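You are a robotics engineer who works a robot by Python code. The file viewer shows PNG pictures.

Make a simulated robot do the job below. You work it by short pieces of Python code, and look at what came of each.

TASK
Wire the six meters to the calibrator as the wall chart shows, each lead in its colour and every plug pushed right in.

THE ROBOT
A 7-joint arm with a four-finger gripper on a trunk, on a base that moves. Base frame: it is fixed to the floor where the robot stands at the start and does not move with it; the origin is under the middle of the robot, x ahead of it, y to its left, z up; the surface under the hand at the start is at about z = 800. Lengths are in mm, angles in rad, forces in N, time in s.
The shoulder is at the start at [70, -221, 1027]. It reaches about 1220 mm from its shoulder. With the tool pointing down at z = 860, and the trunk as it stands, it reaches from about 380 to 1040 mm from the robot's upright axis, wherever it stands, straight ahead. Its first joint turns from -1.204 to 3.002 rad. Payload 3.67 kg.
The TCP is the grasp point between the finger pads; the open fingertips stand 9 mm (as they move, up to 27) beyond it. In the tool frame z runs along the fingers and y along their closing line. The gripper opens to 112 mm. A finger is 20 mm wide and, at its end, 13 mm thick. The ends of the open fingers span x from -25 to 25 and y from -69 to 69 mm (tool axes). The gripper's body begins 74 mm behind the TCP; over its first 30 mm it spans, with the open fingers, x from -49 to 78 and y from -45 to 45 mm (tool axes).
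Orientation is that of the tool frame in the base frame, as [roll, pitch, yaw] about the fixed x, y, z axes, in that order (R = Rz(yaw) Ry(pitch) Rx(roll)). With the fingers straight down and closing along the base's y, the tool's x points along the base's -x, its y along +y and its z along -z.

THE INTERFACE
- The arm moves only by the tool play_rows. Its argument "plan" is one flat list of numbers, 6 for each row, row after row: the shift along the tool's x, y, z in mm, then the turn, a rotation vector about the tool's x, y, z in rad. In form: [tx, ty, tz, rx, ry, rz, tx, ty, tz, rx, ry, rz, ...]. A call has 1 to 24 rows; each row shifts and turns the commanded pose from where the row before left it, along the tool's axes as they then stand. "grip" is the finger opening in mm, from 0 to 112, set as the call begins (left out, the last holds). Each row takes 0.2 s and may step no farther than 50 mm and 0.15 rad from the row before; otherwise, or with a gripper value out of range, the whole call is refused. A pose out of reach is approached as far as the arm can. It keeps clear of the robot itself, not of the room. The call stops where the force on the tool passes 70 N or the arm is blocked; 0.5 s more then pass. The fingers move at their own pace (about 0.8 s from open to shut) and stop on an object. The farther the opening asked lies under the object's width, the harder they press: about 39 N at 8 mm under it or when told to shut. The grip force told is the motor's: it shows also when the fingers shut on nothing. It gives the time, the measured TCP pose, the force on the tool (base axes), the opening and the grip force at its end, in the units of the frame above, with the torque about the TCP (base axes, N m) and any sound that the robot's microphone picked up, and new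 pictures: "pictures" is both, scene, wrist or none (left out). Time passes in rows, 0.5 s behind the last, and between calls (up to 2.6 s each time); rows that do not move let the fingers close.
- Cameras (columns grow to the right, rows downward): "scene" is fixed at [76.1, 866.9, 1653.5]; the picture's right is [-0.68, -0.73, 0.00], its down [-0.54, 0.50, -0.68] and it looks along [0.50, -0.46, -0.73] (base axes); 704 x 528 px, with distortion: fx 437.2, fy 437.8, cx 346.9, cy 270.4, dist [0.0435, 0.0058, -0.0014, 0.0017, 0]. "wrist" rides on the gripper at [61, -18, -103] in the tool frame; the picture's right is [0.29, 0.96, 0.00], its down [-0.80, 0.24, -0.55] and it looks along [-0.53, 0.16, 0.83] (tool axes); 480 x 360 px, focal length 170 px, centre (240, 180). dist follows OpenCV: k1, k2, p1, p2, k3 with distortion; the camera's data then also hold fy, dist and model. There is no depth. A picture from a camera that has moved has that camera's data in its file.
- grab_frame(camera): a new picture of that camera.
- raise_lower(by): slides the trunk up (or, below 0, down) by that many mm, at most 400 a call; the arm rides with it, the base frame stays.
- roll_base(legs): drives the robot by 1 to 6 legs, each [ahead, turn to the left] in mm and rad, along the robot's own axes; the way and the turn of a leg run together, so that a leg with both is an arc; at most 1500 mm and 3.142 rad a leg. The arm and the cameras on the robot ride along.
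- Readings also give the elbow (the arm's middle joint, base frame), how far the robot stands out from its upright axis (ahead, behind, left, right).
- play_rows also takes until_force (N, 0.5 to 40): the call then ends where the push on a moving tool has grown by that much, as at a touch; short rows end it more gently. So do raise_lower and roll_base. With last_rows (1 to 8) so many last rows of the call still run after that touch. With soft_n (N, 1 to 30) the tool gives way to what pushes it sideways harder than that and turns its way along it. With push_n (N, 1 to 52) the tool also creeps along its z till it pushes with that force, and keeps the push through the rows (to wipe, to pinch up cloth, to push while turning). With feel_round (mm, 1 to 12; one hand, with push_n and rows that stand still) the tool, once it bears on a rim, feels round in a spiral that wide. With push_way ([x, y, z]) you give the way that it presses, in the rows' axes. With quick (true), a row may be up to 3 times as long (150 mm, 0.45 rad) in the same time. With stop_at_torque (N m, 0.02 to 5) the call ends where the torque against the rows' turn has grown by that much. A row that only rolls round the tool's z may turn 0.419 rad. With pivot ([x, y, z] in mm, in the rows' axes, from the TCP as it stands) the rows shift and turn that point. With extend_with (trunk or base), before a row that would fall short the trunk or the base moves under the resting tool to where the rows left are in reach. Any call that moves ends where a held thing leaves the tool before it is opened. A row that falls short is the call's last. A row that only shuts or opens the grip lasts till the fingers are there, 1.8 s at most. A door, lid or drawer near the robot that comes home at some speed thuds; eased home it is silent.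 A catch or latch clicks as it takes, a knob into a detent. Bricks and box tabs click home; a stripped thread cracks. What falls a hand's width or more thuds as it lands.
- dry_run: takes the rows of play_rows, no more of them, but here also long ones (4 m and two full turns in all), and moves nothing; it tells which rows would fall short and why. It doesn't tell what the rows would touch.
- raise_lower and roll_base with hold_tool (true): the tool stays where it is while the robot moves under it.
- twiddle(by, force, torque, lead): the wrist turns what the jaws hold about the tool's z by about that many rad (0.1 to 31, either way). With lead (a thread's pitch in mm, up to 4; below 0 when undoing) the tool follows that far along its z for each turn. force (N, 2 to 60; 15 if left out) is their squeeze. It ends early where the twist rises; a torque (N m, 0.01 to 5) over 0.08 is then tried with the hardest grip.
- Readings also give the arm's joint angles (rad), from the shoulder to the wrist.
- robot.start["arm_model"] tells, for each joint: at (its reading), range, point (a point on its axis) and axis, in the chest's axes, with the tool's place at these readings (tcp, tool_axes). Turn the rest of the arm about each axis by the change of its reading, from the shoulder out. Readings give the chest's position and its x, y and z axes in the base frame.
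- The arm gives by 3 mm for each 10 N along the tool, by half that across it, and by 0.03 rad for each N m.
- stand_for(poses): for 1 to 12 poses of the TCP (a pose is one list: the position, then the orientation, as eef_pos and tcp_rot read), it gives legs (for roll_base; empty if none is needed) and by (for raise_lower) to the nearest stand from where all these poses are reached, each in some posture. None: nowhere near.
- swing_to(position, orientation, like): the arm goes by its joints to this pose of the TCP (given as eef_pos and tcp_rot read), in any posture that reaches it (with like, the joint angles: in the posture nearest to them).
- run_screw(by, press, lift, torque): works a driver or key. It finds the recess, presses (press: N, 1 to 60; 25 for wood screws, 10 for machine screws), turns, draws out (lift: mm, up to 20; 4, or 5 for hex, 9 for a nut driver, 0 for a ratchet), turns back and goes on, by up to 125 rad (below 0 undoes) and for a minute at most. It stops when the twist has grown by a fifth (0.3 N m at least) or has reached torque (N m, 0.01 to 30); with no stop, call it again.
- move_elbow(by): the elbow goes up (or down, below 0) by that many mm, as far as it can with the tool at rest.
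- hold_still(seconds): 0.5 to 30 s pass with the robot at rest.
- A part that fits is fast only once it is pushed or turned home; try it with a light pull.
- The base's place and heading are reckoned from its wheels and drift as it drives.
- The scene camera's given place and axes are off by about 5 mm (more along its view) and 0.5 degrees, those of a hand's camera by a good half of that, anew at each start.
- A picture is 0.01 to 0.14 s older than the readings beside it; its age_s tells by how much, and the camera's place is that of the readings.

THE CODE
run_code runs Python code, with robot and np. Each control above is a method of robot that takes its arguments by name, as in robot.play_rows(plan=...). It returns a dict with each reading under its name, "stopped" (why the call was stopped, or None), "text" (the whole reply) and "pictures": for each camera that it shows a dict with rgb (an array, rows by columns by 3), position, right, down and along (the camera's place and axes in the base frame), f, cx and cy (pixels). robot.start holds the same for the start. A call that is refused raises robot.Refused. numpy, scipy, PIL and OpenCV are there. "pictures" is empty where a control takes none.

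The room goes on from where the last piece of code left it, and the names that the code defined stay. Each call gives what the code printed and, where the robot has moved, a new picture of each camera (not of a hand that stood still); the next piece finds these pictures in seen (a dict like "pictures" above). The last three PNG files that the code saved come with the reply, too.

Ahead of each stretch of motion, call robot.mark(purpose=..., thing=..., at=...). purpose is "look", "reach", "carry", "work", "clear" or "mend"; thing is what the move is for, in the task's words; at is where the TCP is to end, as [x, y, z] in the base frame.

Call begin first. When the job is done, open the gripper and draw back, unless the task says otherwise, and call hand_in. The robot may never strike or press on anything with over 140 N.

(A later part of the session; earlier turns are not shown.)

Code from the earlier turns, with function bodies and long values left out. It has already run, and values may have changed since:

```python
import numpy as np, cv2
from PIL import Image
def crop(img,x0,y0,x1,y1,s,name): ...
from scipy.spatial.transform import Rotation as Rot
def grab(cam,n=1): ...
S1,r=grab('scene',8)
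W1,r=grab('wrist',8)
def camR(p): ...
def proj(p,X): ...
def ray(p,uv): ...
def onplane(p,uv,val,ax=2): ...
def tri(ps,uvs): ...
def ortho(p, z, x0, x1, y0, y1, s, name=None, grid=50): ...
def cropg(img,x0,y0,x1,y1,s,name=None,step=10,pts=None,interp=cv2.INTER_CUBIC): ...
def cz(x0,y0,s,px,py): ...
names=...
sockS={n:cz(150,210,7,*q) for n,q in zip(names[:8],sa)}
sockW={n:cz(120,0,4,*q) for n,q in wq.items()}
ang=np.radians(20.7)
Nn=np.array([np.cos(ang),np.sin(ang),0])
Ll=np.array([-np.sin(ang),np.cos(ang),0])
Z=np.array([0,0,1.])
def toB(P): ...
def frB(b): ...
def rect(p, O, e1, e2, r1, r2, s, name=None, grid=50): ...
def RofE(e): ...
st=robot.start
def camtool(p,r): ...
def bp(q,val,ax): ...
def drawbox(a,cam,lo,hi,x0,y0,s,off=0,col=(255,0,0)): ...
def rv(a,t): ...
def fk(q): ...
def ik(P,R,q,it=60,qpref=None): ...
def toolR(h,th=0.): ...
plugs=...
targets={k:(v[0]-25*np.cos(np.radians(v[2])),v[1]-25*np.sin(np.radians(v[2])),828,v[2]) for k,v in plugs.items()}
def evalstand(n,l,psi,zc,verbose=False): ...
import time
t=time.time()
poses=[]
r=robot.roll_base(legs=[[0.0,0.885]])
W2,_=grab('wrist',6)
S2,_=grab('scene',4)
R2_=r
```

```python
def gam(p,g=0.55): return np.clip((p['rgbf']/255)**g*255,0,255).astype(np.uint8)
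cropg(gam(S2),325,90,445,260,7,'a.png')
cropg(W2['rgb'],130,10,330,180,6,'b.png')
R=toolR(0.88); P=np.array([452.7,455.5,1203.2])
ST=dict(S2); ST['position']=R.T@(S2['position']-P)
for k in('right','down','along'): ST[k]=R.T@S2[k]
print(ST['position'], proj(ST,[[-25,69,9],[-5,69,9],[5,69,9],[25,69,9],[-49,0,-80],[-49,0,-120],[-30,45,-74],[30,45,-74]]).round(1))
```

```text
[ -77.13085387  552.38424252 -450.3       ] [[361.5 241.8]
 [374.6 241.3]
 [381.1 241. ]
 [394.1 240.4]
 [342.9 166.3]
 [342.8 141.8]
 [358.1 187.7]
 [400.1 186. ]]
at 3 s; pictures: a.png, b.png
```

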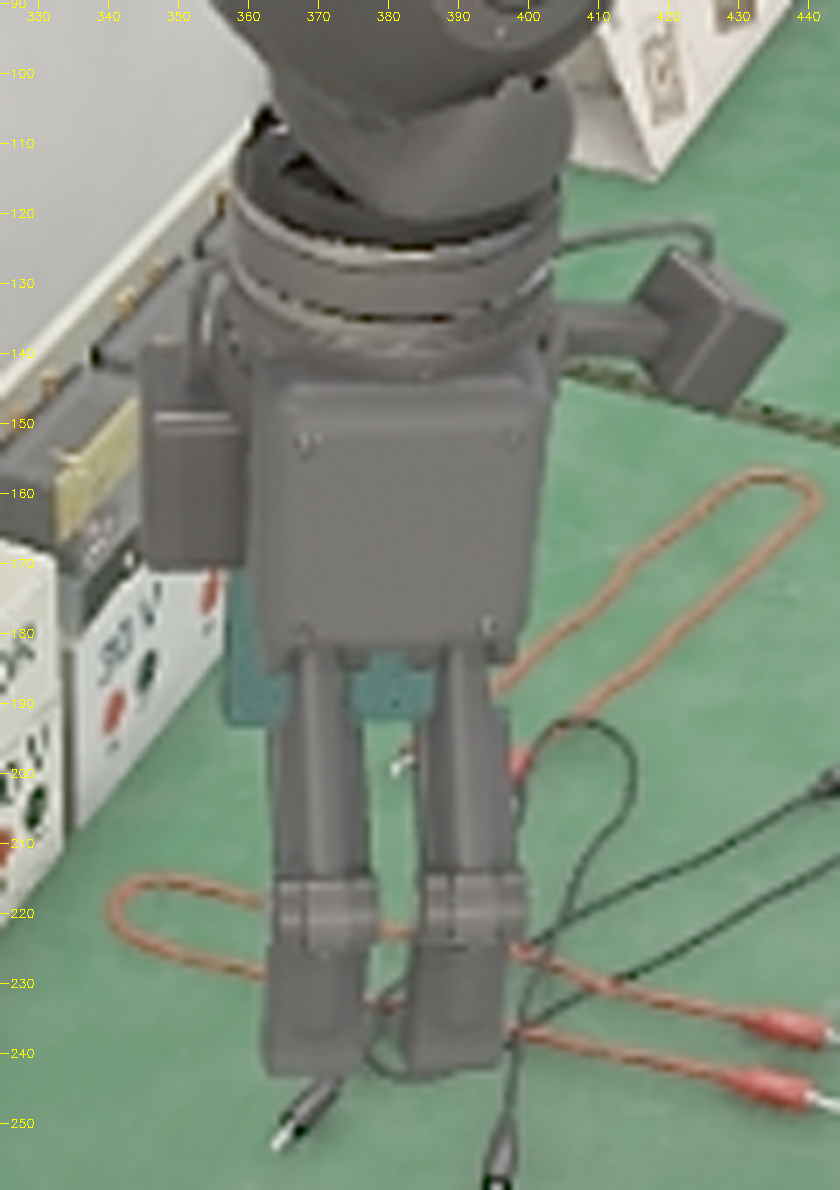

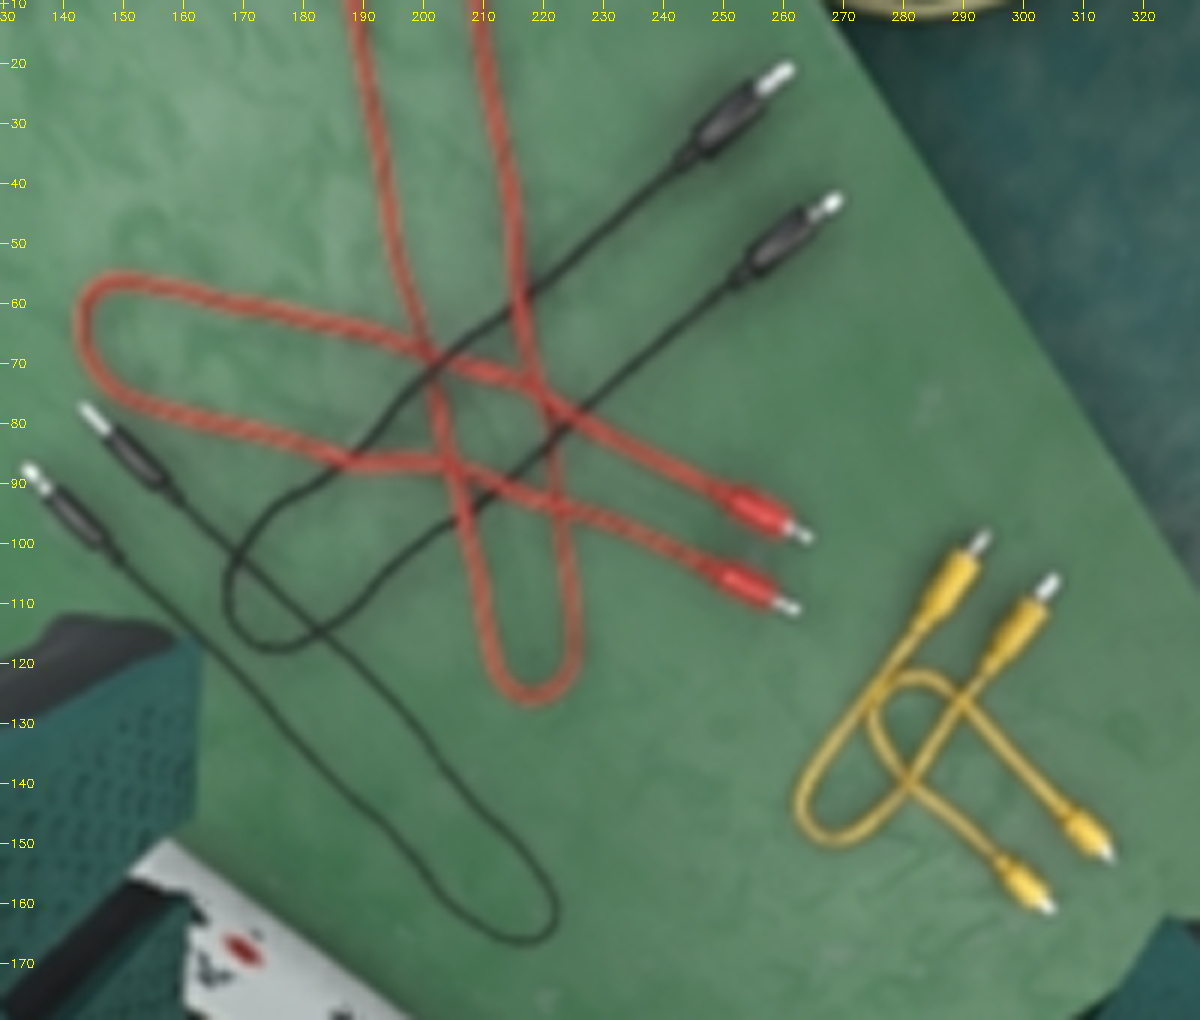

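```python
CAMP=np.array([61.,-18,-103])
CAMR=np.array([W1[k] for k in('right','down','along')])@toolR(0)   # rows: camera axes in tool frame
u_,s_,v_=np.linalg.svd(CAMR); CAMR=u_@v_
def readings(r,w=None):
    out={'eef':(np.array(r['eef_pos']),RofE(r['tcp_rot']))}
    p,R,_,_=fk(np.array(r['joint angles'])); C=np.array(r['chest axes']).T
    out['fk']=(np.array(r['chest position'])+C@p,C@R)
    if w is not None:
        Rt=camR(w).T@CAMR; out['cam']=(w['position']-Rt@CAMP,Rt)
    return out
def rep(r,w=None):
    for k,(p,R) in readings(r,w).items():
        print(' ',k,'dP(tool)',(CMD[1].T@(p-CMD[0])).round(1),'dR',(Rot.from_matrix(CMD[1].T@R).as_rotvec()*1000).round(1))
for rr,w in((st,W1),(R2_,W2)):
    for k,(p,R) in readings(rr,w).items(): print(k,p.round(1),Rot.from_matrix(R).as_euler('xyz').round(4))
def hth(R):
    y=R[:,1]; h=np.arctan2(-y[0],y[1]); d=np.array([np.cos(h),np.sin(h),0]); return h,np.arctan2(R[:,2]@d,-R[2,2])
def rows_from(poses,start):
    P,R=start; rows=[]
    for p,Rn in poses:
        rows.append(np.r_[R.T@(p-P),Rot.from_matrix(R.T@Rn).as_rotvec()]); P,R=p,Rn
    return np.array(rows)
def path(way,vmax=46.,wmax=0.145,blend=0.35,ramp=True,nmax=24):
    """way: list of (n,l,z,heading_deg(bench, unwrapped),tilt_deg); first = the present pose. corners are rounded"""
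    W=np.array(way,float)
    pts=[W[0]]
    for i in range(1,len(W)-1):
        a=W[i]+(W[i-1]-W[i])*min(blend*1.4,0.5); b=W[i]+(W[i+1]-W[i])*blend
        la=np.linalg.norm((W[i-1]-W[i])[:3]); lb=np.linalg.norm((W[i+1]-W[i])[:3]); m=min(la,lb)*0.5
        a=W[i]+(W[i-1]-W[i])*min(.5,m/max(la,1e-6)*1.0); b=W[i]+(W[i+1]-W[i])*min(.5,m/max(lb,1e-6)*1.0)
        for t in np.linspace(0,1,15): pts.append((1-t)**2*a+2*t*(1-t)*W[i]+t*t*b)
    pts.append(W[-1]); pts=np.array(pts); d=np.diff(pts,axis=0)
    c=np.maximum(np.linalg.norm(d[:,:3],axis=1)/vmax,np.radians(np.linalg.norm(d[:,3:5],axis=1))/wmax)+1e-9
    s=np.r_[0,np.cumsum(c)]; T=s[-1]
    n=max(1,int(np.ceil(T+(1.0 if ramp else 0))))
    w=np.ones(n)
    if ramp and n>=3: w[0]=w[-1]=0.5
    ss=np.cumsum(w)/w.sum()*T
    return np.stack([np.interp(ss,s,pts[:,k]) for k in range(5)],1)
def pose(w): return frB(np.array(w[:3],float)),toolR(np.radians(w[3])+ang,np.radians(w[4]))
rd=readings(R2_,W2)
CMD=(np.mean([v[0] for v in rd.values()],0),toolR(hth(rd['cam'][1])[0]))
CW=np.r_[toB(CMD[0]),np.degrees(hth(CMD[1])[0]-ang),0]; print(CW)
def dry(ws):
    rows=rows_from([pose(w) for w in ws],CMD)
    return robot.dry_run(plan=[float(x) for x in rows.ravel()])['text']
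TH=6.
tgt=[500+26*np.cos(np.radians(15)),417+26*np.sin(np.radians(15)),885,195,TH]
ws=path([CW,[tgt[0],tgt[1],960,170,TH],tgt]); print(len(ws),ws.round(0)); print(dry(ws))
```

```text
eef [ 642.   -58.6 1204.5] [ 3.140e+00 -1.000e-03  3.141e+00]
fk [ 639.3  -58.8 1203. ] [-3.1404e+00  2.0000e-04  3.1413e+00]
cam [ 638.5  -61.1 1202.8] [-3.1416  0.     -3.1416]
eef [ 454.2  455.4 1202.6] [ 3.141  0.    -2.261]
fk [ 453.6  455.2 1202.9] [-3.1407e+00  3.0000e-04 -2.2626e+00]
cam [ 452.8  455.4 1203.3] [ 3.1414e+00  1.0000e-04 -2.2630e+00]
[ 585.18616484  265.62338976 1202.95088744   29.63852276    0.        ]
21 [[5.830e+02 2.700e+02 1.196e+03 3.400e+01 0.000e+00]
 [5.800e+02 2.800e+02 1.181e+03 4.200e+01 1.000e+00]
 [5.760e+02 2.890e+02 1.167e+03 5.000e+01 1.000e+00]
 [5.730e+02 2.980e+02 1.153e+03 5.900e+01 1.000e+00]
 [5.690e+02 3.080e+02 1.139e+03 6.700e+01 2.000e+00]
 [5.660e+02 3.170e+02 1.124e+03 7.500e+01 2.000e+00]
 [5.620e+02 3.260e+02 1.110e+03 8.300e+01 2.000e+00]
 [5.590e+02 3.350e+02 1.096e+03 9.200e+01 3.000e+00]
 [5.550e+02 3.450e+02 1.081e+03 1.000e+02 3.000e+00]
 [5.520e+02 3.540e+02 1.067e+03 1.080e+02 3.000e+00]
 [5.480e+02 3.630e+02 1.053e+03 1.160e+02 4.000e+00]
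 [5.440e+02 3.730e+02 1.038e+03 1.250e+02 4.000e+00]
 [5.410e+02 3.820e+02 1.024e+03 1.330e+02 4.000e+00]
 [5.370e+02 3.910e+02 1.010e+03 1.410e+02 5.000e+00]
 [5.340e+02 4.010e+02 9.950e+02 1.500e+02 5.000e+00]
 [5.300e+02 4.100e+02 9.810e+02 1.580e+02 5.000e+00]
 [5.280e+02 4.170e+02 9.640e+02 1.660e+02 6.000e+00]
 [5.260e+02 4.220e+02 9.450e+02 1.740e+02 6.000e+00]
 [5.250e+02 4.240e+02 9.220e+02 1.830e+02 6.000e+00]
 [5.250e+02 4.240e+02 8.970e+02 1.910e+02 6.000e+00]
 [5.250e+02 4.240e+02 8.850e+02 1.950e+02 6.000e+00]]
every row is in reach
at 3 s; pictures: scene, wrist
```

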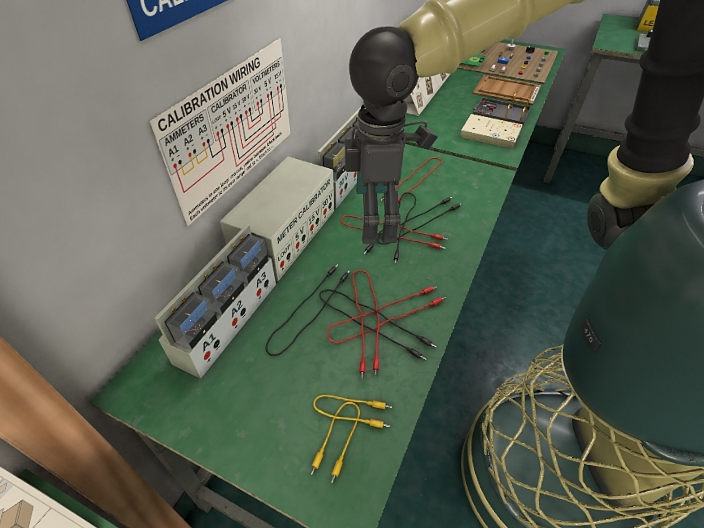

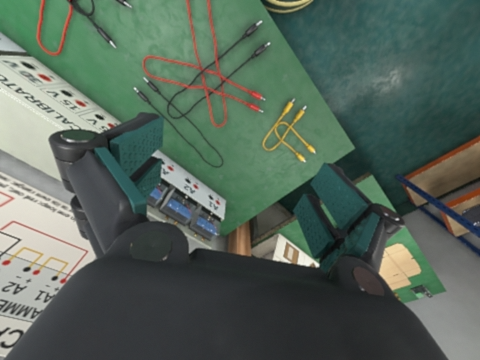

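```python
LOG=[]
def play(ws,grip=None,pics=True,**kw):
    global CMD,CW,last,WL
    ws=np.atleast_2d(np.array(ws,float))
    for i0 in range(0,len(ws),24):
        part=ws[i0:i0+24]
        rows=rows_from([pose(w) for w in part],CMD)
        k=dict(kw)
        if grip is not None: k['grip']=float(grip)
        r=robot.play_rows(plan=[float(x) for x in rows.ravel()],**k)
        CMD=pose(part[-1]); CW=part[-1].copy(); last=r
        if r['stopped']: print('STOPPED',r['stopped']); break
    return r
def look(n=4,tag=''):
    global WL,SL
    WL,_=grab('wrist',n); SL,_=grab('scene',n)
    LOG.append(dict(tag=tag,W=WL,S=SL,CMD=CMD,CW=CW.copy(),r={k:v for k,v in last.items() if k!='pictures'}))
    return len(LOG)-1
def brief(r):
    print({k:r[k] for k in('clock','wrist_force','moment','finger_gap','gripper_force','joint angles','stopped')}, 'B',toB(r['eef_pos']).round(1))
    extra=[l for l in r['text'].split('\n') if l.split(':')[0] not in('clock','eef_pos','tcp_rot','wrist_force','moment','finger_gap','gripper_force','joint angles','elbow','trunk travel left (down, up)','robot x, y, heading','stands out','chest position','chest axes')]
    if extra: print(extra)
robot.mark(purpose="reach",thing="yellow lead, first plug",at=[float(x) for x in frB(tgt[:3])])
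r=play(ws,grip=30); print(r['text']); look(6,'Y1a hover'); rep(r,WL)
cropg(WL['rgb'],140,40,360,260,5,'a.png');
```

```text
clock: 7.4
eef_pos: [343.0, 579.9, 885.9]
tcp_rot: [3.141, 0.105, 0.62]
wrist_force: [0.2, -0.4, -0.3]
moment: [-0.01, -0.01, -0.01]
finger_gap: 29.9
gripper_force: 0.0
joint angles: [2.201, 0.187, 0.949, 1.737, -0.84, -1.098, -1.747]
elbow: [541.3, 198.8, 1310.4]
joints allow a turn about the tool's z of: [2.793, -1.396]
trunk travel left (down, up): [-475.0, 365.0]
robot x, y, heading: [1.5, 3.6, 0.882]
stands out: [766.0, 280.0, 300.0, 371.0]
chest position: [-0.1, 0.5, 1025.9]
chest axes: [[0.6386, 0.7696, -0.0001], [-0.7696, 0.6386, 0.0004], [0.0003, -0.0001, 1.0]]
  eef dP(tool) [-0.   2.6 -0.9] dR [-0.3 -0.3  3.1]
  fk dP(tool) [0.4 0.9 0.2] dR [-2.7 -0.4  3.8]
  cam dP(tool) [-0.7 -1.1  0.9] dR [-1.8 -0.3  3.2]
at 7 s; pictures: scene, wrist, a.png
```

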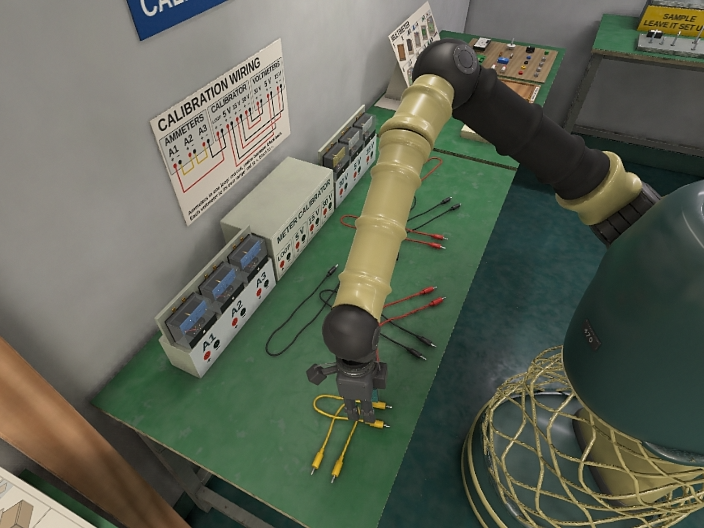

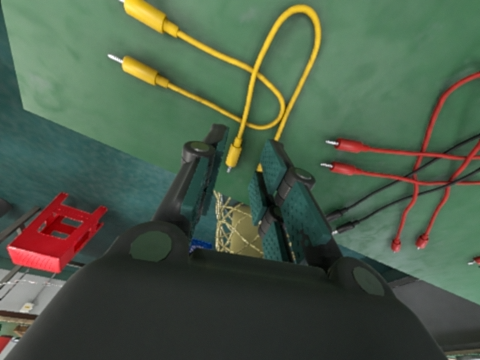

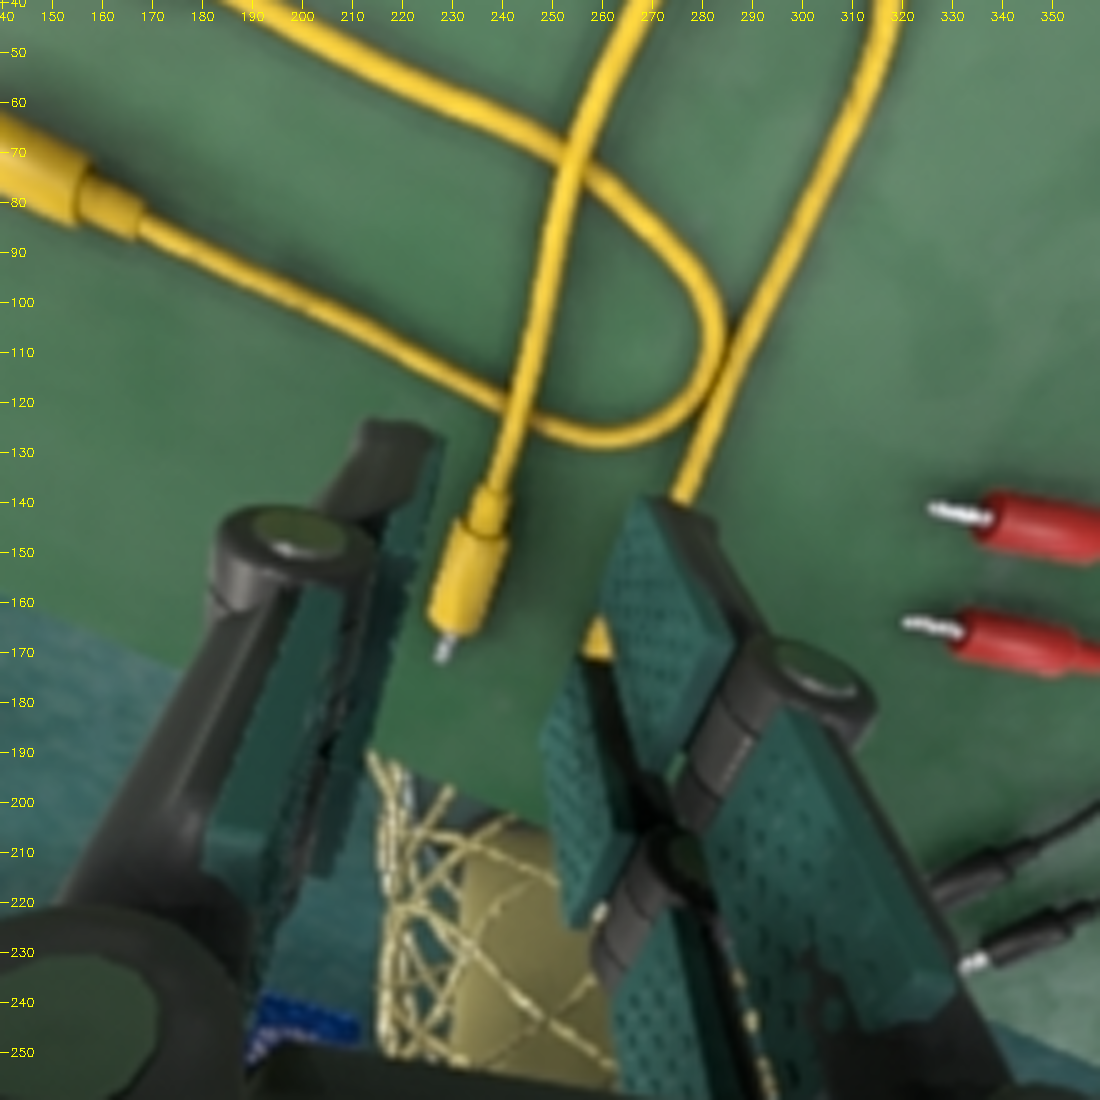

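```python
def tile(ims,cols):
    h=max(i.shape[0] for i in ims); w=max(i.shape[1] for i in ims); rows=(len(ims)+cols-1)//cols
    out=np.zeros((h*rows,w*cols,3),np.uint8)
    for k,i in enumerate(ims): out[(k//cols)*h:(k//cols)*h+i.shape[0],(k%cols)*w:(k%cols)*w+i.shape[1]]=i
    return out
W3=WL
def nomcam():
    return dict(position=CAMP.copy(),right=CAMR[0],down=CAMR[1],along=CAMR[2],f=170.5,cx=240.,cy=180.)
def corners(g,z): return np.array([[x,s*g/2,z] for s in(-1,1) for x in(25,5,-5,-25)])
ims=[cropg(gam(W2,.7),130,105,190,195,10,pts=proj(nomcam(),corners(112,9))),cropg(gam(W2,.7),280,150,340,240,10,pts=proj(nomcam(),corners(112,9)))]
Image.fromarray(tile(ims,2)).save('a.png')
cropg(gam(W3,.7),195,115,295,205,11,'b.png',pts=proj(nomcam(),corners(30,27)))
cropg(W3['rgb'],95,0,195,95,11,'c.png');
```

```text
at 7 s; pictures: a.png, b.png, c.png
```

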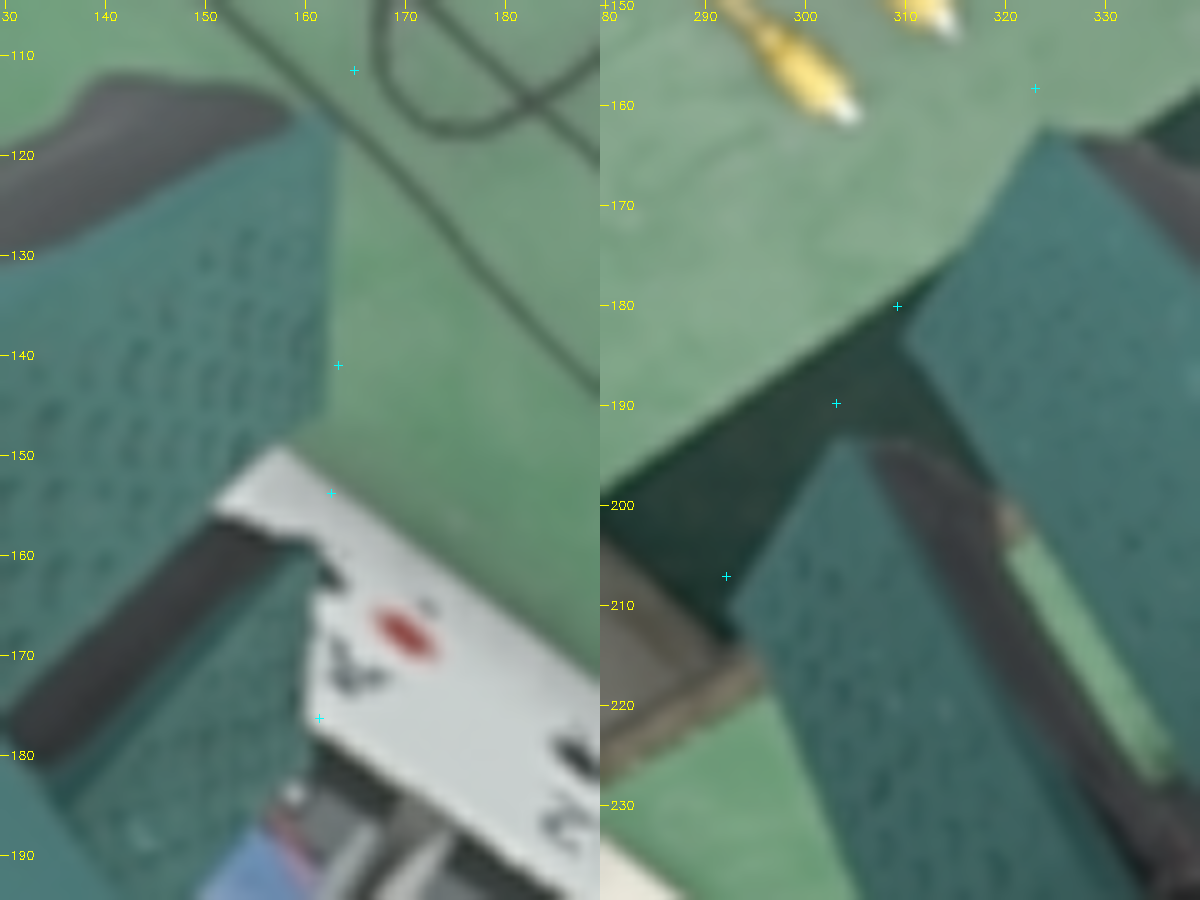

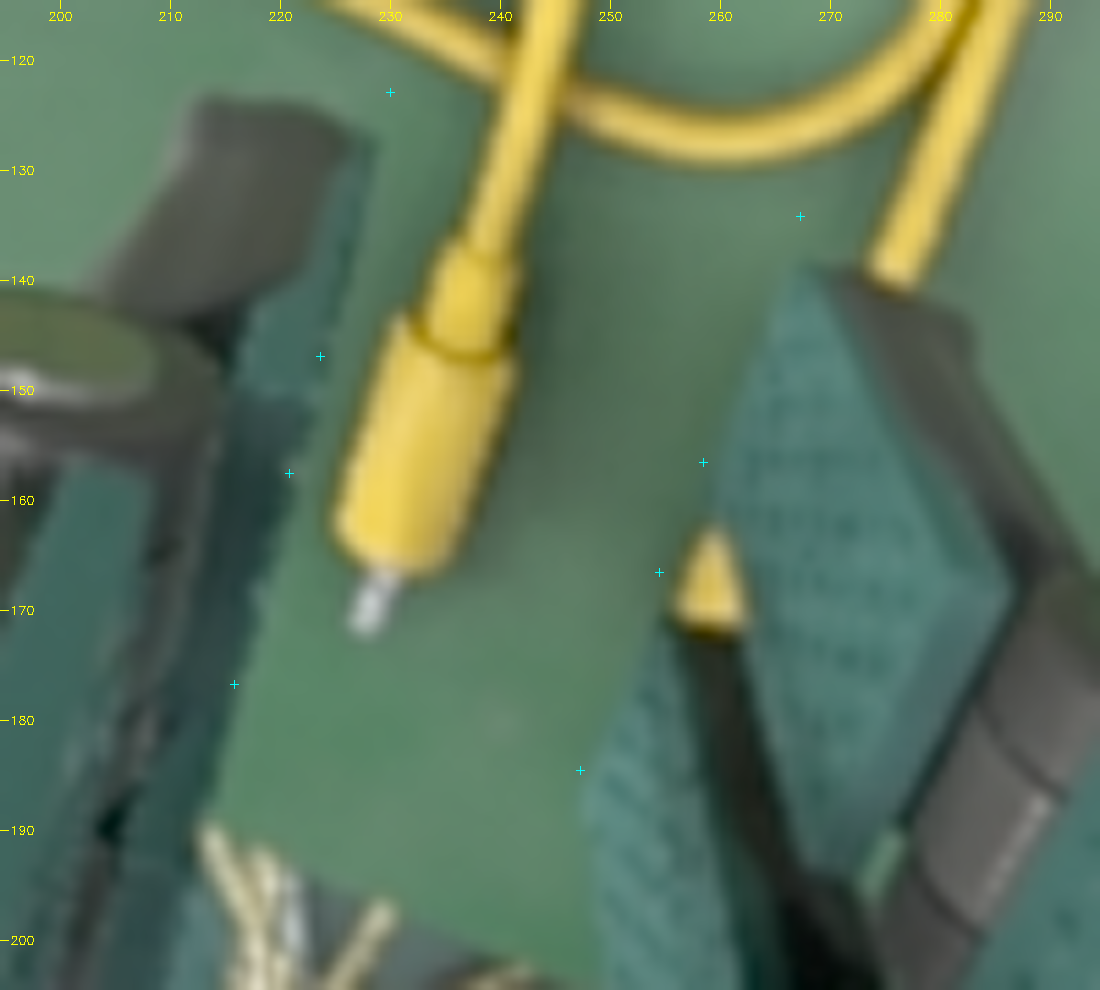

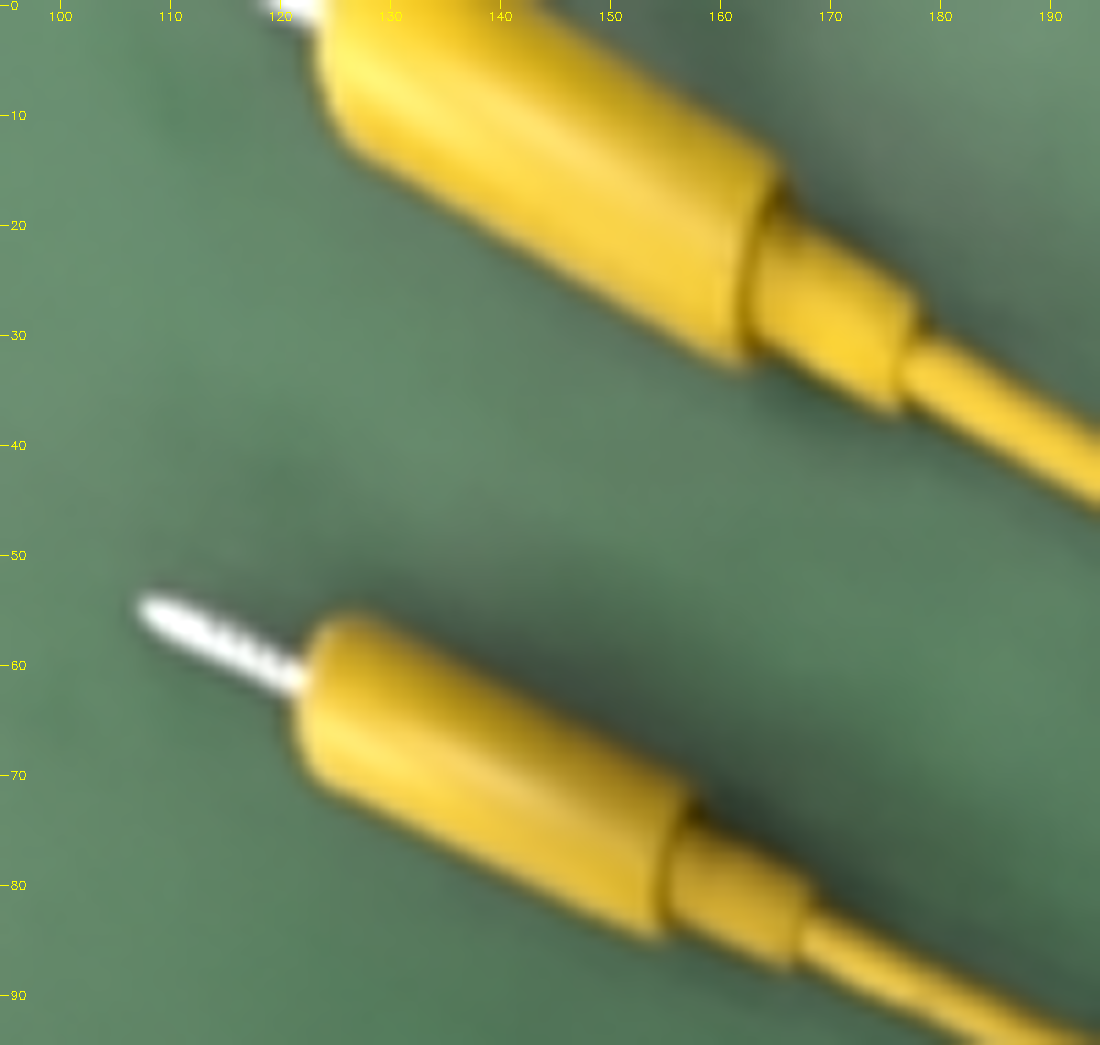

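```python
from scipy.optimize import least_squares, minimize
from scipy.ndimage import map_coordinates, gaussian_filter
from scipy.spatial import ConvexHull
PL=dict(pin=14.,body=26.,rel=10.,rb=6.,rr=3.8,rp=2.)
def circ(c,d,r,n=20):
    a=np.cross(d,Z); a/=np.linalg.norm(a); b=np.cross(d,a); t=np.arange(n)*2*np.pi/n
    return c+r*(np.cos(t)[:,None]*a+np.sin(t)[:,None]*b)
def plug_parts(F,d,PLx=None):
    L=PLx or PL
    return [np.r_[circ(F,d,L['rb']),circ(F-d*L['body'],d,L['rb'])],
            np.r_[circ(F-d*L['body'],d,L['rr']),circ(F-d*(L['body']+L['rel']),d,L['rr'])],
            np.r_[circ(F,d,L['rp']),circ(F+d*(L['pin']-1),d,L['rp']),[F+d*L['pin']]]]
def render_sil(cam,parts,box,ss=6):
    x0,y0,x1,y1=box; out=[]
    for P in parts:
        u=(proj(cam,P)-[x0,y0]+.5)*ss-.5
        m=np.zeros(((y1-y0)*ss,(x1-x0)*ss),np.uint8)
        cv2.fillConvexPoly(m,cv2.convexHull(np.round(u*16).astype(np.int32)),255,cv2.LINE_AA,4)
        out.append(cv2.resize(m.astype(np.float32)/255,(x1-x0,y1-y0),interpolation=cv2.INTER_AREA))
    return out
def draw_plug(a,cam,F,d,x0,y0,s,col=(0,255,255)):
    for P in plug_parts(F,d):
        u=(proj(cam,P)-[x0,y0]+.5)*s-.5
        cv2.polylines(a,[cv2.convexHull(np.round(u).astype(np.int32))],True,col,1)
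    u=(proj(cam,circ(F-d*PL['body'],d,PL['rb']))-[x0,y0]+.5)*s-.5
    cv2.polylines(a,[np.round(u).astype(np.int32)],True,col,1)
tipsB={}
for k,(n,l,h) in plugs.items():
    tipsB[k]=np.array([n+27*np.cos(np.radians(h)),l+27*np.sin(np.radians(h)),805.])
def tiles_for(cam,keys,offB,half,s,cols,name):
    ims=[];org={}
    for k in keys:
        u=proj(cam,frB(tipsB[k]+offB)); x0,y0=int(u[0])-half,int(u[1])-half
        if x0<0 or y0<0 or x0+2*half>cam['rgb'].shape[1] or y0+2*half>cam['rgb'].shape[0]: continue
        a=cropg(cam['rgb'],x0,y0,x0+2*half,y0+2*half,s,step=5); cv2.putText(a,k,(60,2*half*s-8),0,0.6,(255,255,255),2); ims.append(a); org[k]=(x0,y0)
    Image.fromarray(tile(ims,cols)).save(name); return org
keys=['Y1a','Y1b','Y2a','Y2b','K1a','K1b','K2a','K2b','R1a','R1b','R2a','R2b','K3a','K3b','K4a','K4b','R3a','R3b','R4a','R4b']
oS=tiles_for(S1,keys,0,10,14,5,'a.png'); o1=tiles_for(W1,keys,np.array([10,-10,0]),10,14,5,'b.png'); o2=tiles_for(W2,keys,np.array([9,-9,0]),10,14,5,'c.png')
print(list(oS),list(o1),list(o2))
```

```text
['Y1a', 'Y1b', 'Y2a', 'Y2b', 'K1a', 'K1b', 'K2a', 'K2b', 'R1a', 'R1b', 'R2a', 'R2b', 'K3a', 'K3b', 'K4a', 'K4b', 'R3a', 'R3b', 'R4a', 'R4b'] ['K1a', 'K1b', 'K2b', 'R2a', 'R2b', 'K3a', 'K3b', 'K4a', 'K4b', 'R3a', 'R3b', 'R4a', 'R4b'] ['Y1a', 'Y1b', 'Y2a', 'Y2b', 'K1a', 'K1b', 'K2a', 'K2b', 'R1a', 'R1b', 'K3a']
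at 7 s; pictures: a.png, b.png, c.png
```

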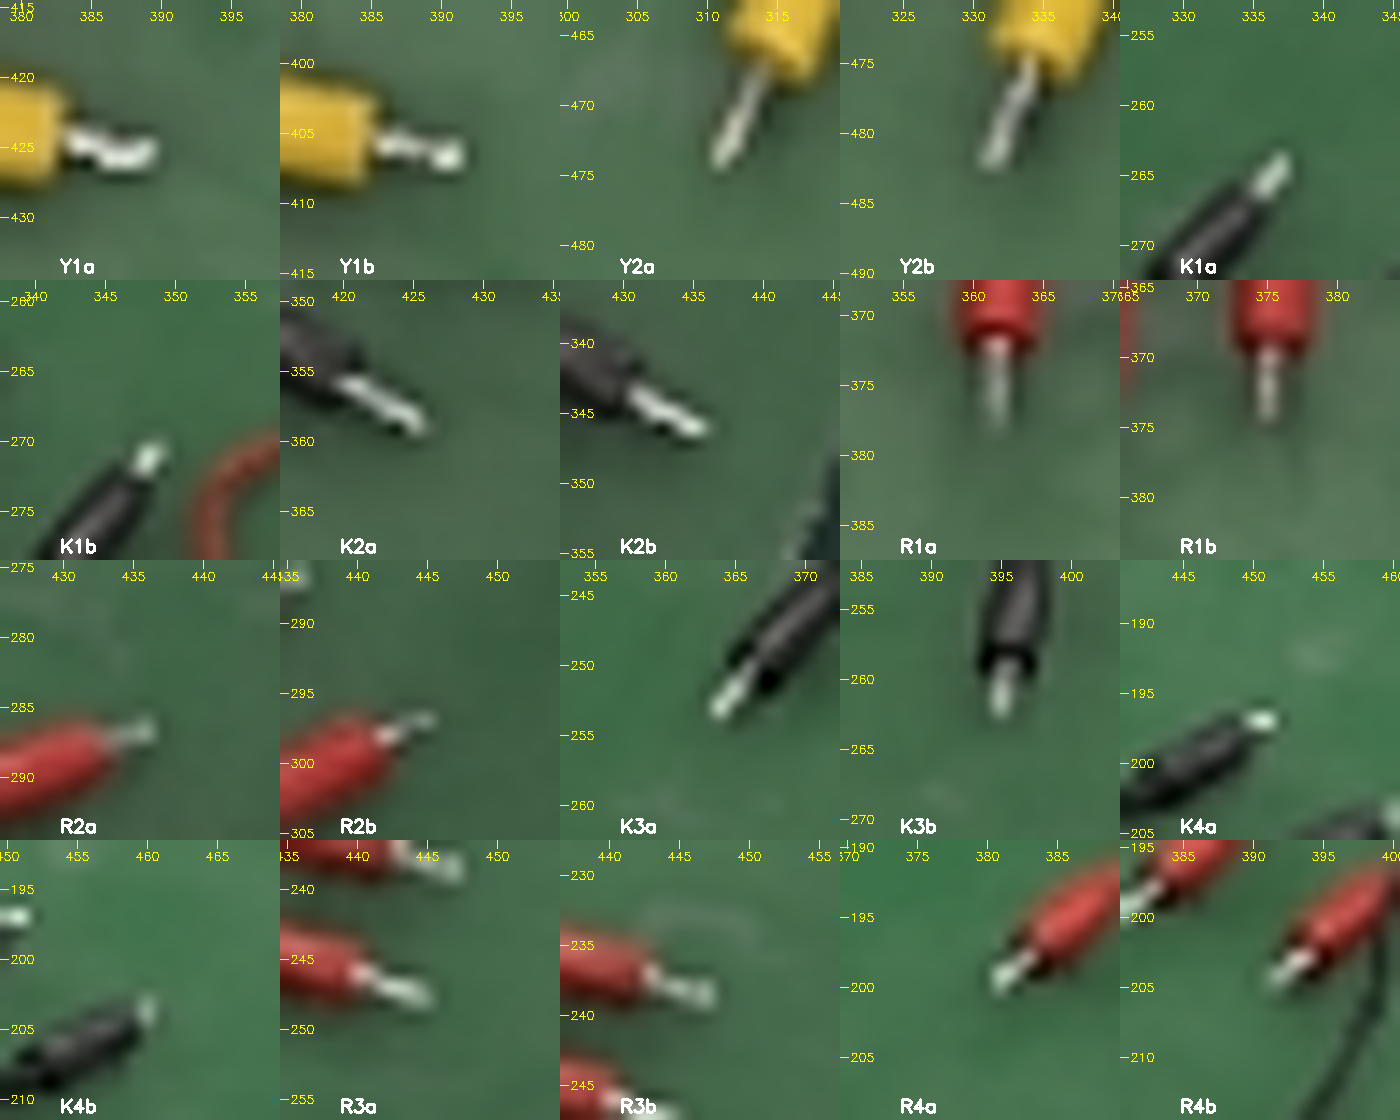

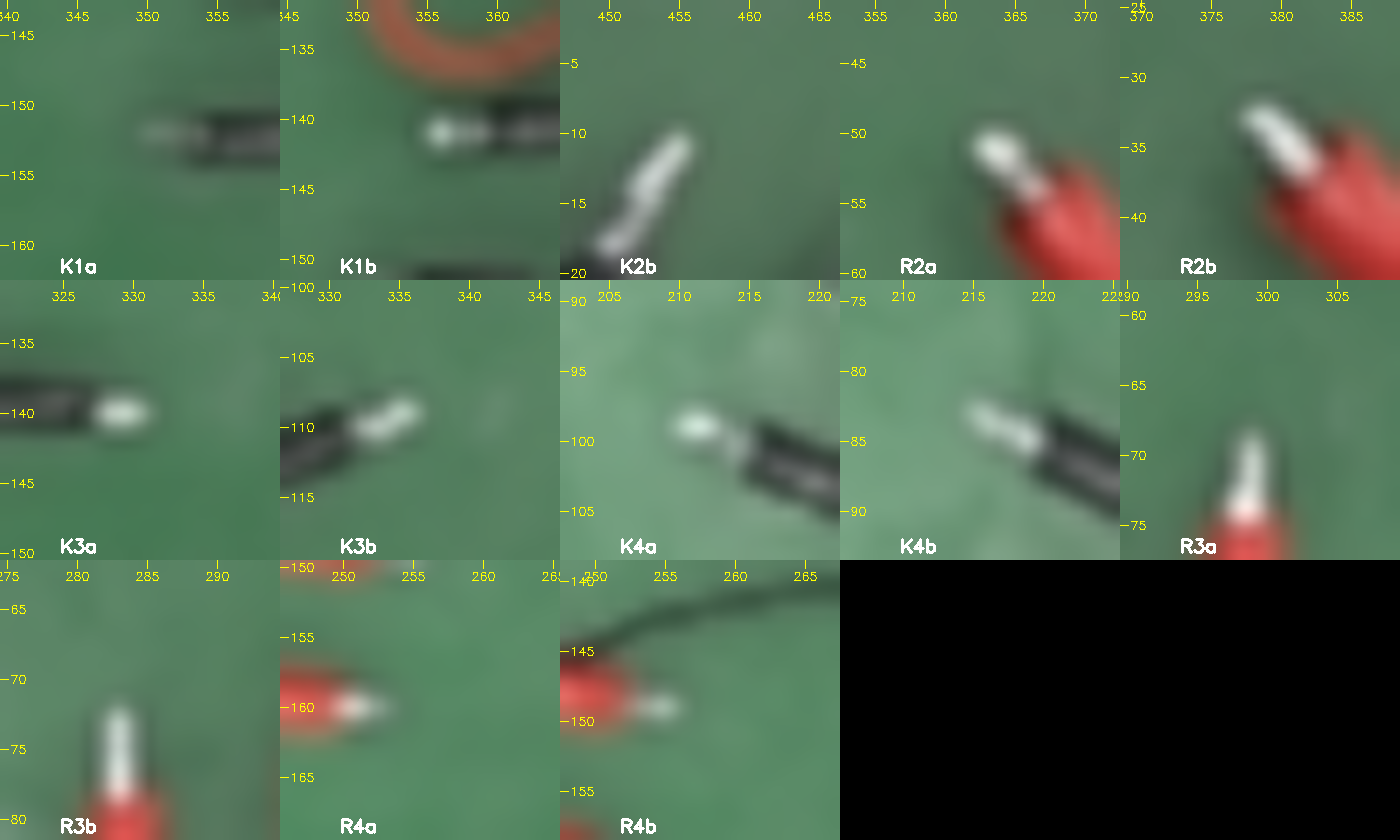

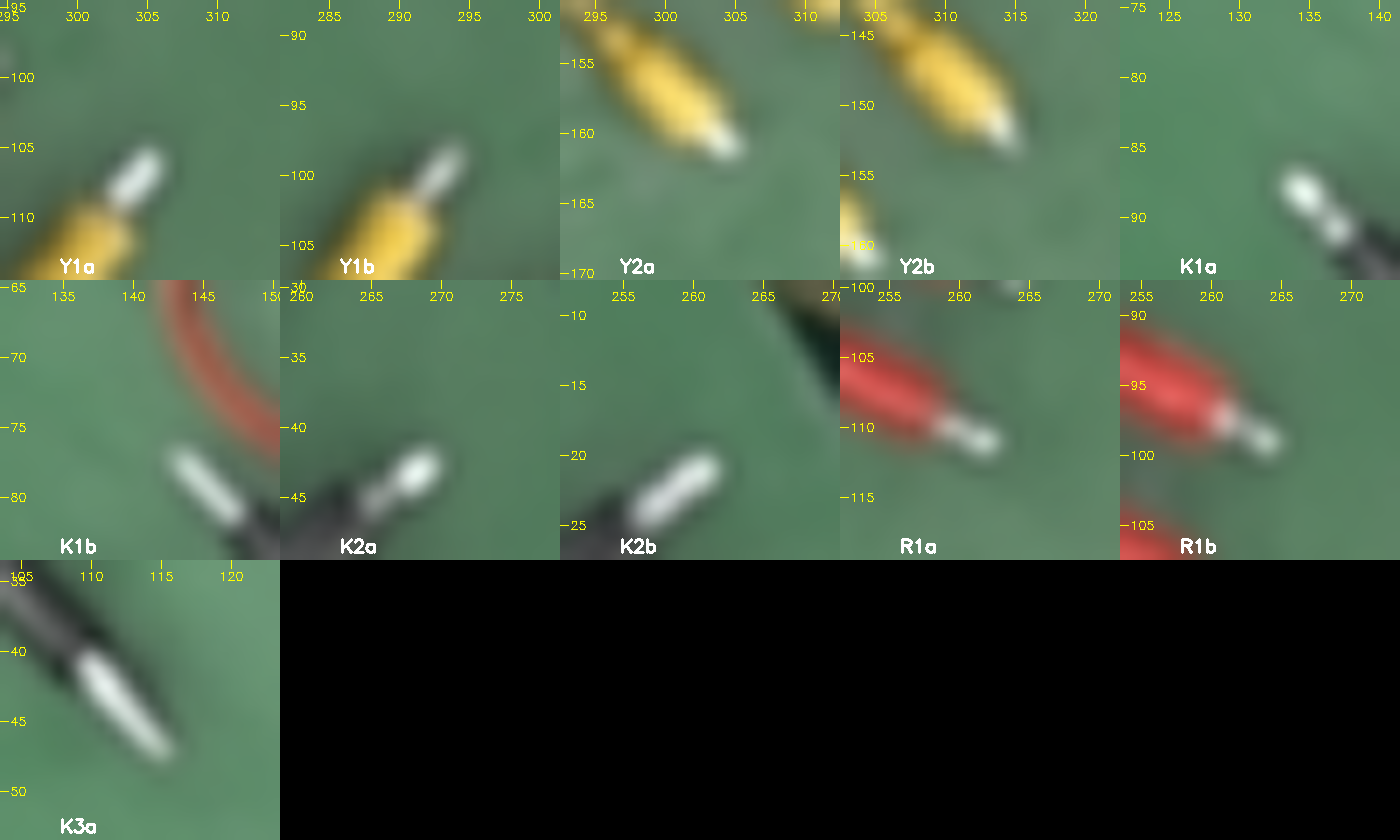

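```python
def fromtile(org,pts):
    return {k:cz(*org[k],14,q[0]%280,q[1]%280) for k,q in zip(org,pts)}
tS=fromtile(oS,[(150,155),(458,158),(719,165),(991,165),(1284,160),(158,446),(425,426),(703,429),(999,425),(1268,418),(152,730),(432,717),(716,713),(1000,712),(1272,718),(152,1008),(430,997),(715,996),(998,986),(1275,982)])
t1=fromtile(o1,[(140,132),(430,131),(686,139),(983,140),(1252,110),(145,413),(416,408),(682,421),(972,409),(1253,437),(120,711),(390,708),(678,708)])
t2=fromtile(o2,[(157,155),(457,150),(735,153),(1015,149),(1290,177),(174,453),(433,461),(713,464),(996,445),(1277,446),(170,758)])
t3={'Y1a':cz(195,115,11,365,630),'Y2b':cz(95,0,11,143,604),'R1a':cz(140,40,5,930,508),'R1b':cz(140,40,5,905,622)}
fing=[((25,-56,9),cz(130,105,10,337,120)),((5,-56,9),cz(130,105,10,328,412)),((-5,-56,9),cz(130,105,10,318,545)),((-25,-56,9),cz(130,105,10,307,765)),
((25,56,9),cz(280,150,10,443,124)),((5,56,9),cz(280,150,10,300,343)),((-5,56,9),cz(280,150,10,238,437)),((-25,56,9),cz(280,150,10,127,607))]
fing30=[((25,-15,27),cz(195,115,11,378,138)),((25,15,27),cz(195,115,11,792,268)),((-5,15,27),cz(195,115,11,660,618)),((-25,15,27),cz(195,115,11,580,800))]
def wcam(P,R,m):
    Rc=CAMR@Rot.from_rotvec(m[3:6]).as_matrix().T; A=Rc@R.T
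    return dict(position=P+R@(CAMP+m[:3]),right=A[0],down=A[1],along=A[2],f=170.5+(m[6] if len(m)>6 else 0),cx=240.,cy=180.)
def scam(m):
    A=camR(S1)@Rot.from_rotvec(m[3:6]).as_matrix().T; c={k:S1[k] for k in('f','fy','cx','cy','dist')}
    c.update(position=S1['position']+m[:3],right=A[0],down=A[1],along=A[2]); return c
def meanpose(r,w):
    rd=readings(r,w); return np.mean([v[0] for v in rd.values()],0),Rot.from_matrix(np.array([v[1] for v in rd.values()])).mean().as_matrix()
views=[meanpose(st,W1),meanpose(R2_,W2),meanpose(LOG[0]['r'],W3)]
SOCKL=dict(zip(names,[461,429,363,331,265,233,160,128,82,50,4,-28,-74,-106,-177,-209,-275,-307,-373,-405]))
def unpack(x):
    return dict(m=x[:7],s=x[7:13],v=x[13:31].reshape(3,6),zt=x[31],z112=x[32],z30=x[33],tips=x[34:74].reshape(20,2),sl=x[74:94],sn=x[94],sa=x[95],sz=x[96],g=x[97])
def res(x,pr=False):
    p=unpack(x); out=[]
    cams=[wcam(P+v[:3],Rot.from_rotvec(v[3:]).as_matrix()@R,p['m']) for (P,R),v in zip(views,p['v'])]; cs=scam(p['s'])
    T={k:frB(np.r_[t,p['zt']+6]) for k,t in zip(keys,p['tips'])}
    Sx={k:frB(np.array([p['sn']+p['sa']*l,l,p['sz']])) for k,l in zip(names,p['sl'])}
    for c,o,X,sg in((cs,tS,T,.4),(cams[0],t1,T,.4),(cams[1],t2,T,.4),(cams[2],t3,T,.5),(cs,sockS,Sx,.3),(cams[0],sockW,Sx,.3)):
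        e=proj(c,np.array([X[k] for k in o]))-np.array(list(o.values())); out.append(e.ravel()/sg)
        if pr: print(np.sqrt((e**2).mean(0)).round(2))
    ct=wcam(np.zeros(3),np.eye(3),p['m'])
    for F,z in((fing,p['z112']),(fing30,p['z30'])):
        e=proj(ct,np.array([[f[0][0],f[0][1]+np.sign(f[0][1])*p['g'],z] for f in F]))-np.array([f[1] for f in F]); out.append(e.ravel()/.4)
        if pr: print(e.round(1).tolist())
    out+= [p['m'][:3]/2.5,p['m'][3:6]/0.005,[p['m'][6]/0.3],p['s'][:3]/6,p['s'][3:]/0.008,(p['v'][:,:3]/[1.2,1.2,0.7]).ravel(),(p['v'][:,3:]/[.001,.001,.002]).ravel(),[(p['z112']-9)/0.5,(p['z30']-27)/.7,p['g']/.3]]
    return np.concatenate(out)
x0=np.r_[np.zeros(31),800,9,27,np.array([tipsB[k][:2] for k in keys]).ravel(),list(SOCKL.values()),872,0,840,0]
sol=least_squares(res,x0,loss='soft_l1',x_scale='jac'); p=unpack(sol.x); res(sol.x,True)
cov=np.linalg.inv(sol.jac.T@sol.jac); sd=unpack(np.sqrt(np.diag(cov)))
for k in p:
    if k!='tips': print(k,np.round(p[k],4),'+-',np.round(sd[k],4) if k not in('sl','v') else '')
print(np.diff(p['sl']).round(1))
```

```text
[0.26 0.21]
[0.18 0.16]
[0.11 0.17]
[0.25 0.11]
[0.06 0.13]
[0.17 0.15]
[[0.0, 0.2], [-0.3, 0.2], [0.1, -0.4], [0.2, -0.1], [-0.6, 0.2], [-0.1, -0.0], [-0.0, 0.2], [0.1, 0.3]]
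[[0.0, -0.1], [0.6, -0.8], [-0.2, -0.4], [0.0, 0.9]]
m [ 2.2715e+00 -6.2730e-01  2.5549e+00 -5.2000e-03  2.0000e-04  4.8000e-03
 -2.9690e-01] +- [0.4176 0.342  0.7082 0.0017 0.0025 0.002  0.4298]
s [ 6.4483e+00 -2.6799e+00 -3.0284e+00 -3.9000e-03 -3.0000e-04  3.6000e-03] +- [3.0606e+00 2.4983e+00 2.7855e+00 2.2000e-03 3.3000e-03 2.3000e-03]
v [[-2.2900e-01  8.2870e-01  2.1650e-01  1.0000e-04 -3.0000e-04  2.4000e-03]
 [-3.2420e-01 -1.4501e+00  3.0070e-01 -2.0000e-04  1.0000e-04 -1.0000e-03]
 [ 3.8000e-01  3.5510e-01 -5.7940e-01 -0.0000e+00 -0.0000e+00 -6.0000e-04]] +- 
zt 796.9856 +- 1.3982
z112 9.0416 +- 0.4546
z30 26.6968 +- 0.6077
sl [ 455.4694  423.3447  357.0411  324.469   258.7719  226.0818  153.8181
  120.7554   75.0902   42.6745   -3.7854  -35.9171  -82.2159 -114.319
 -187.5201 -220.5169 -286.2484 -318.6752 -384.6628 -418.1334] +- 
sn 879.9169 +- 1.4817
sa -0.0074 +- 0.0024
sz 838.2455 +- 1.6699
g 0.2132 +- 0.1861
[-32.1 -66.3 -32.6 -65.7 -32.7 -72.3 -33.1 -45.7 -32.4 -46.5 -32.1 -46.3
 -32.1 -73.2 -33.  -65.7 -32.4 -66.  -33.5]
at 7 s; pictures: none, as the robot has not moved
```

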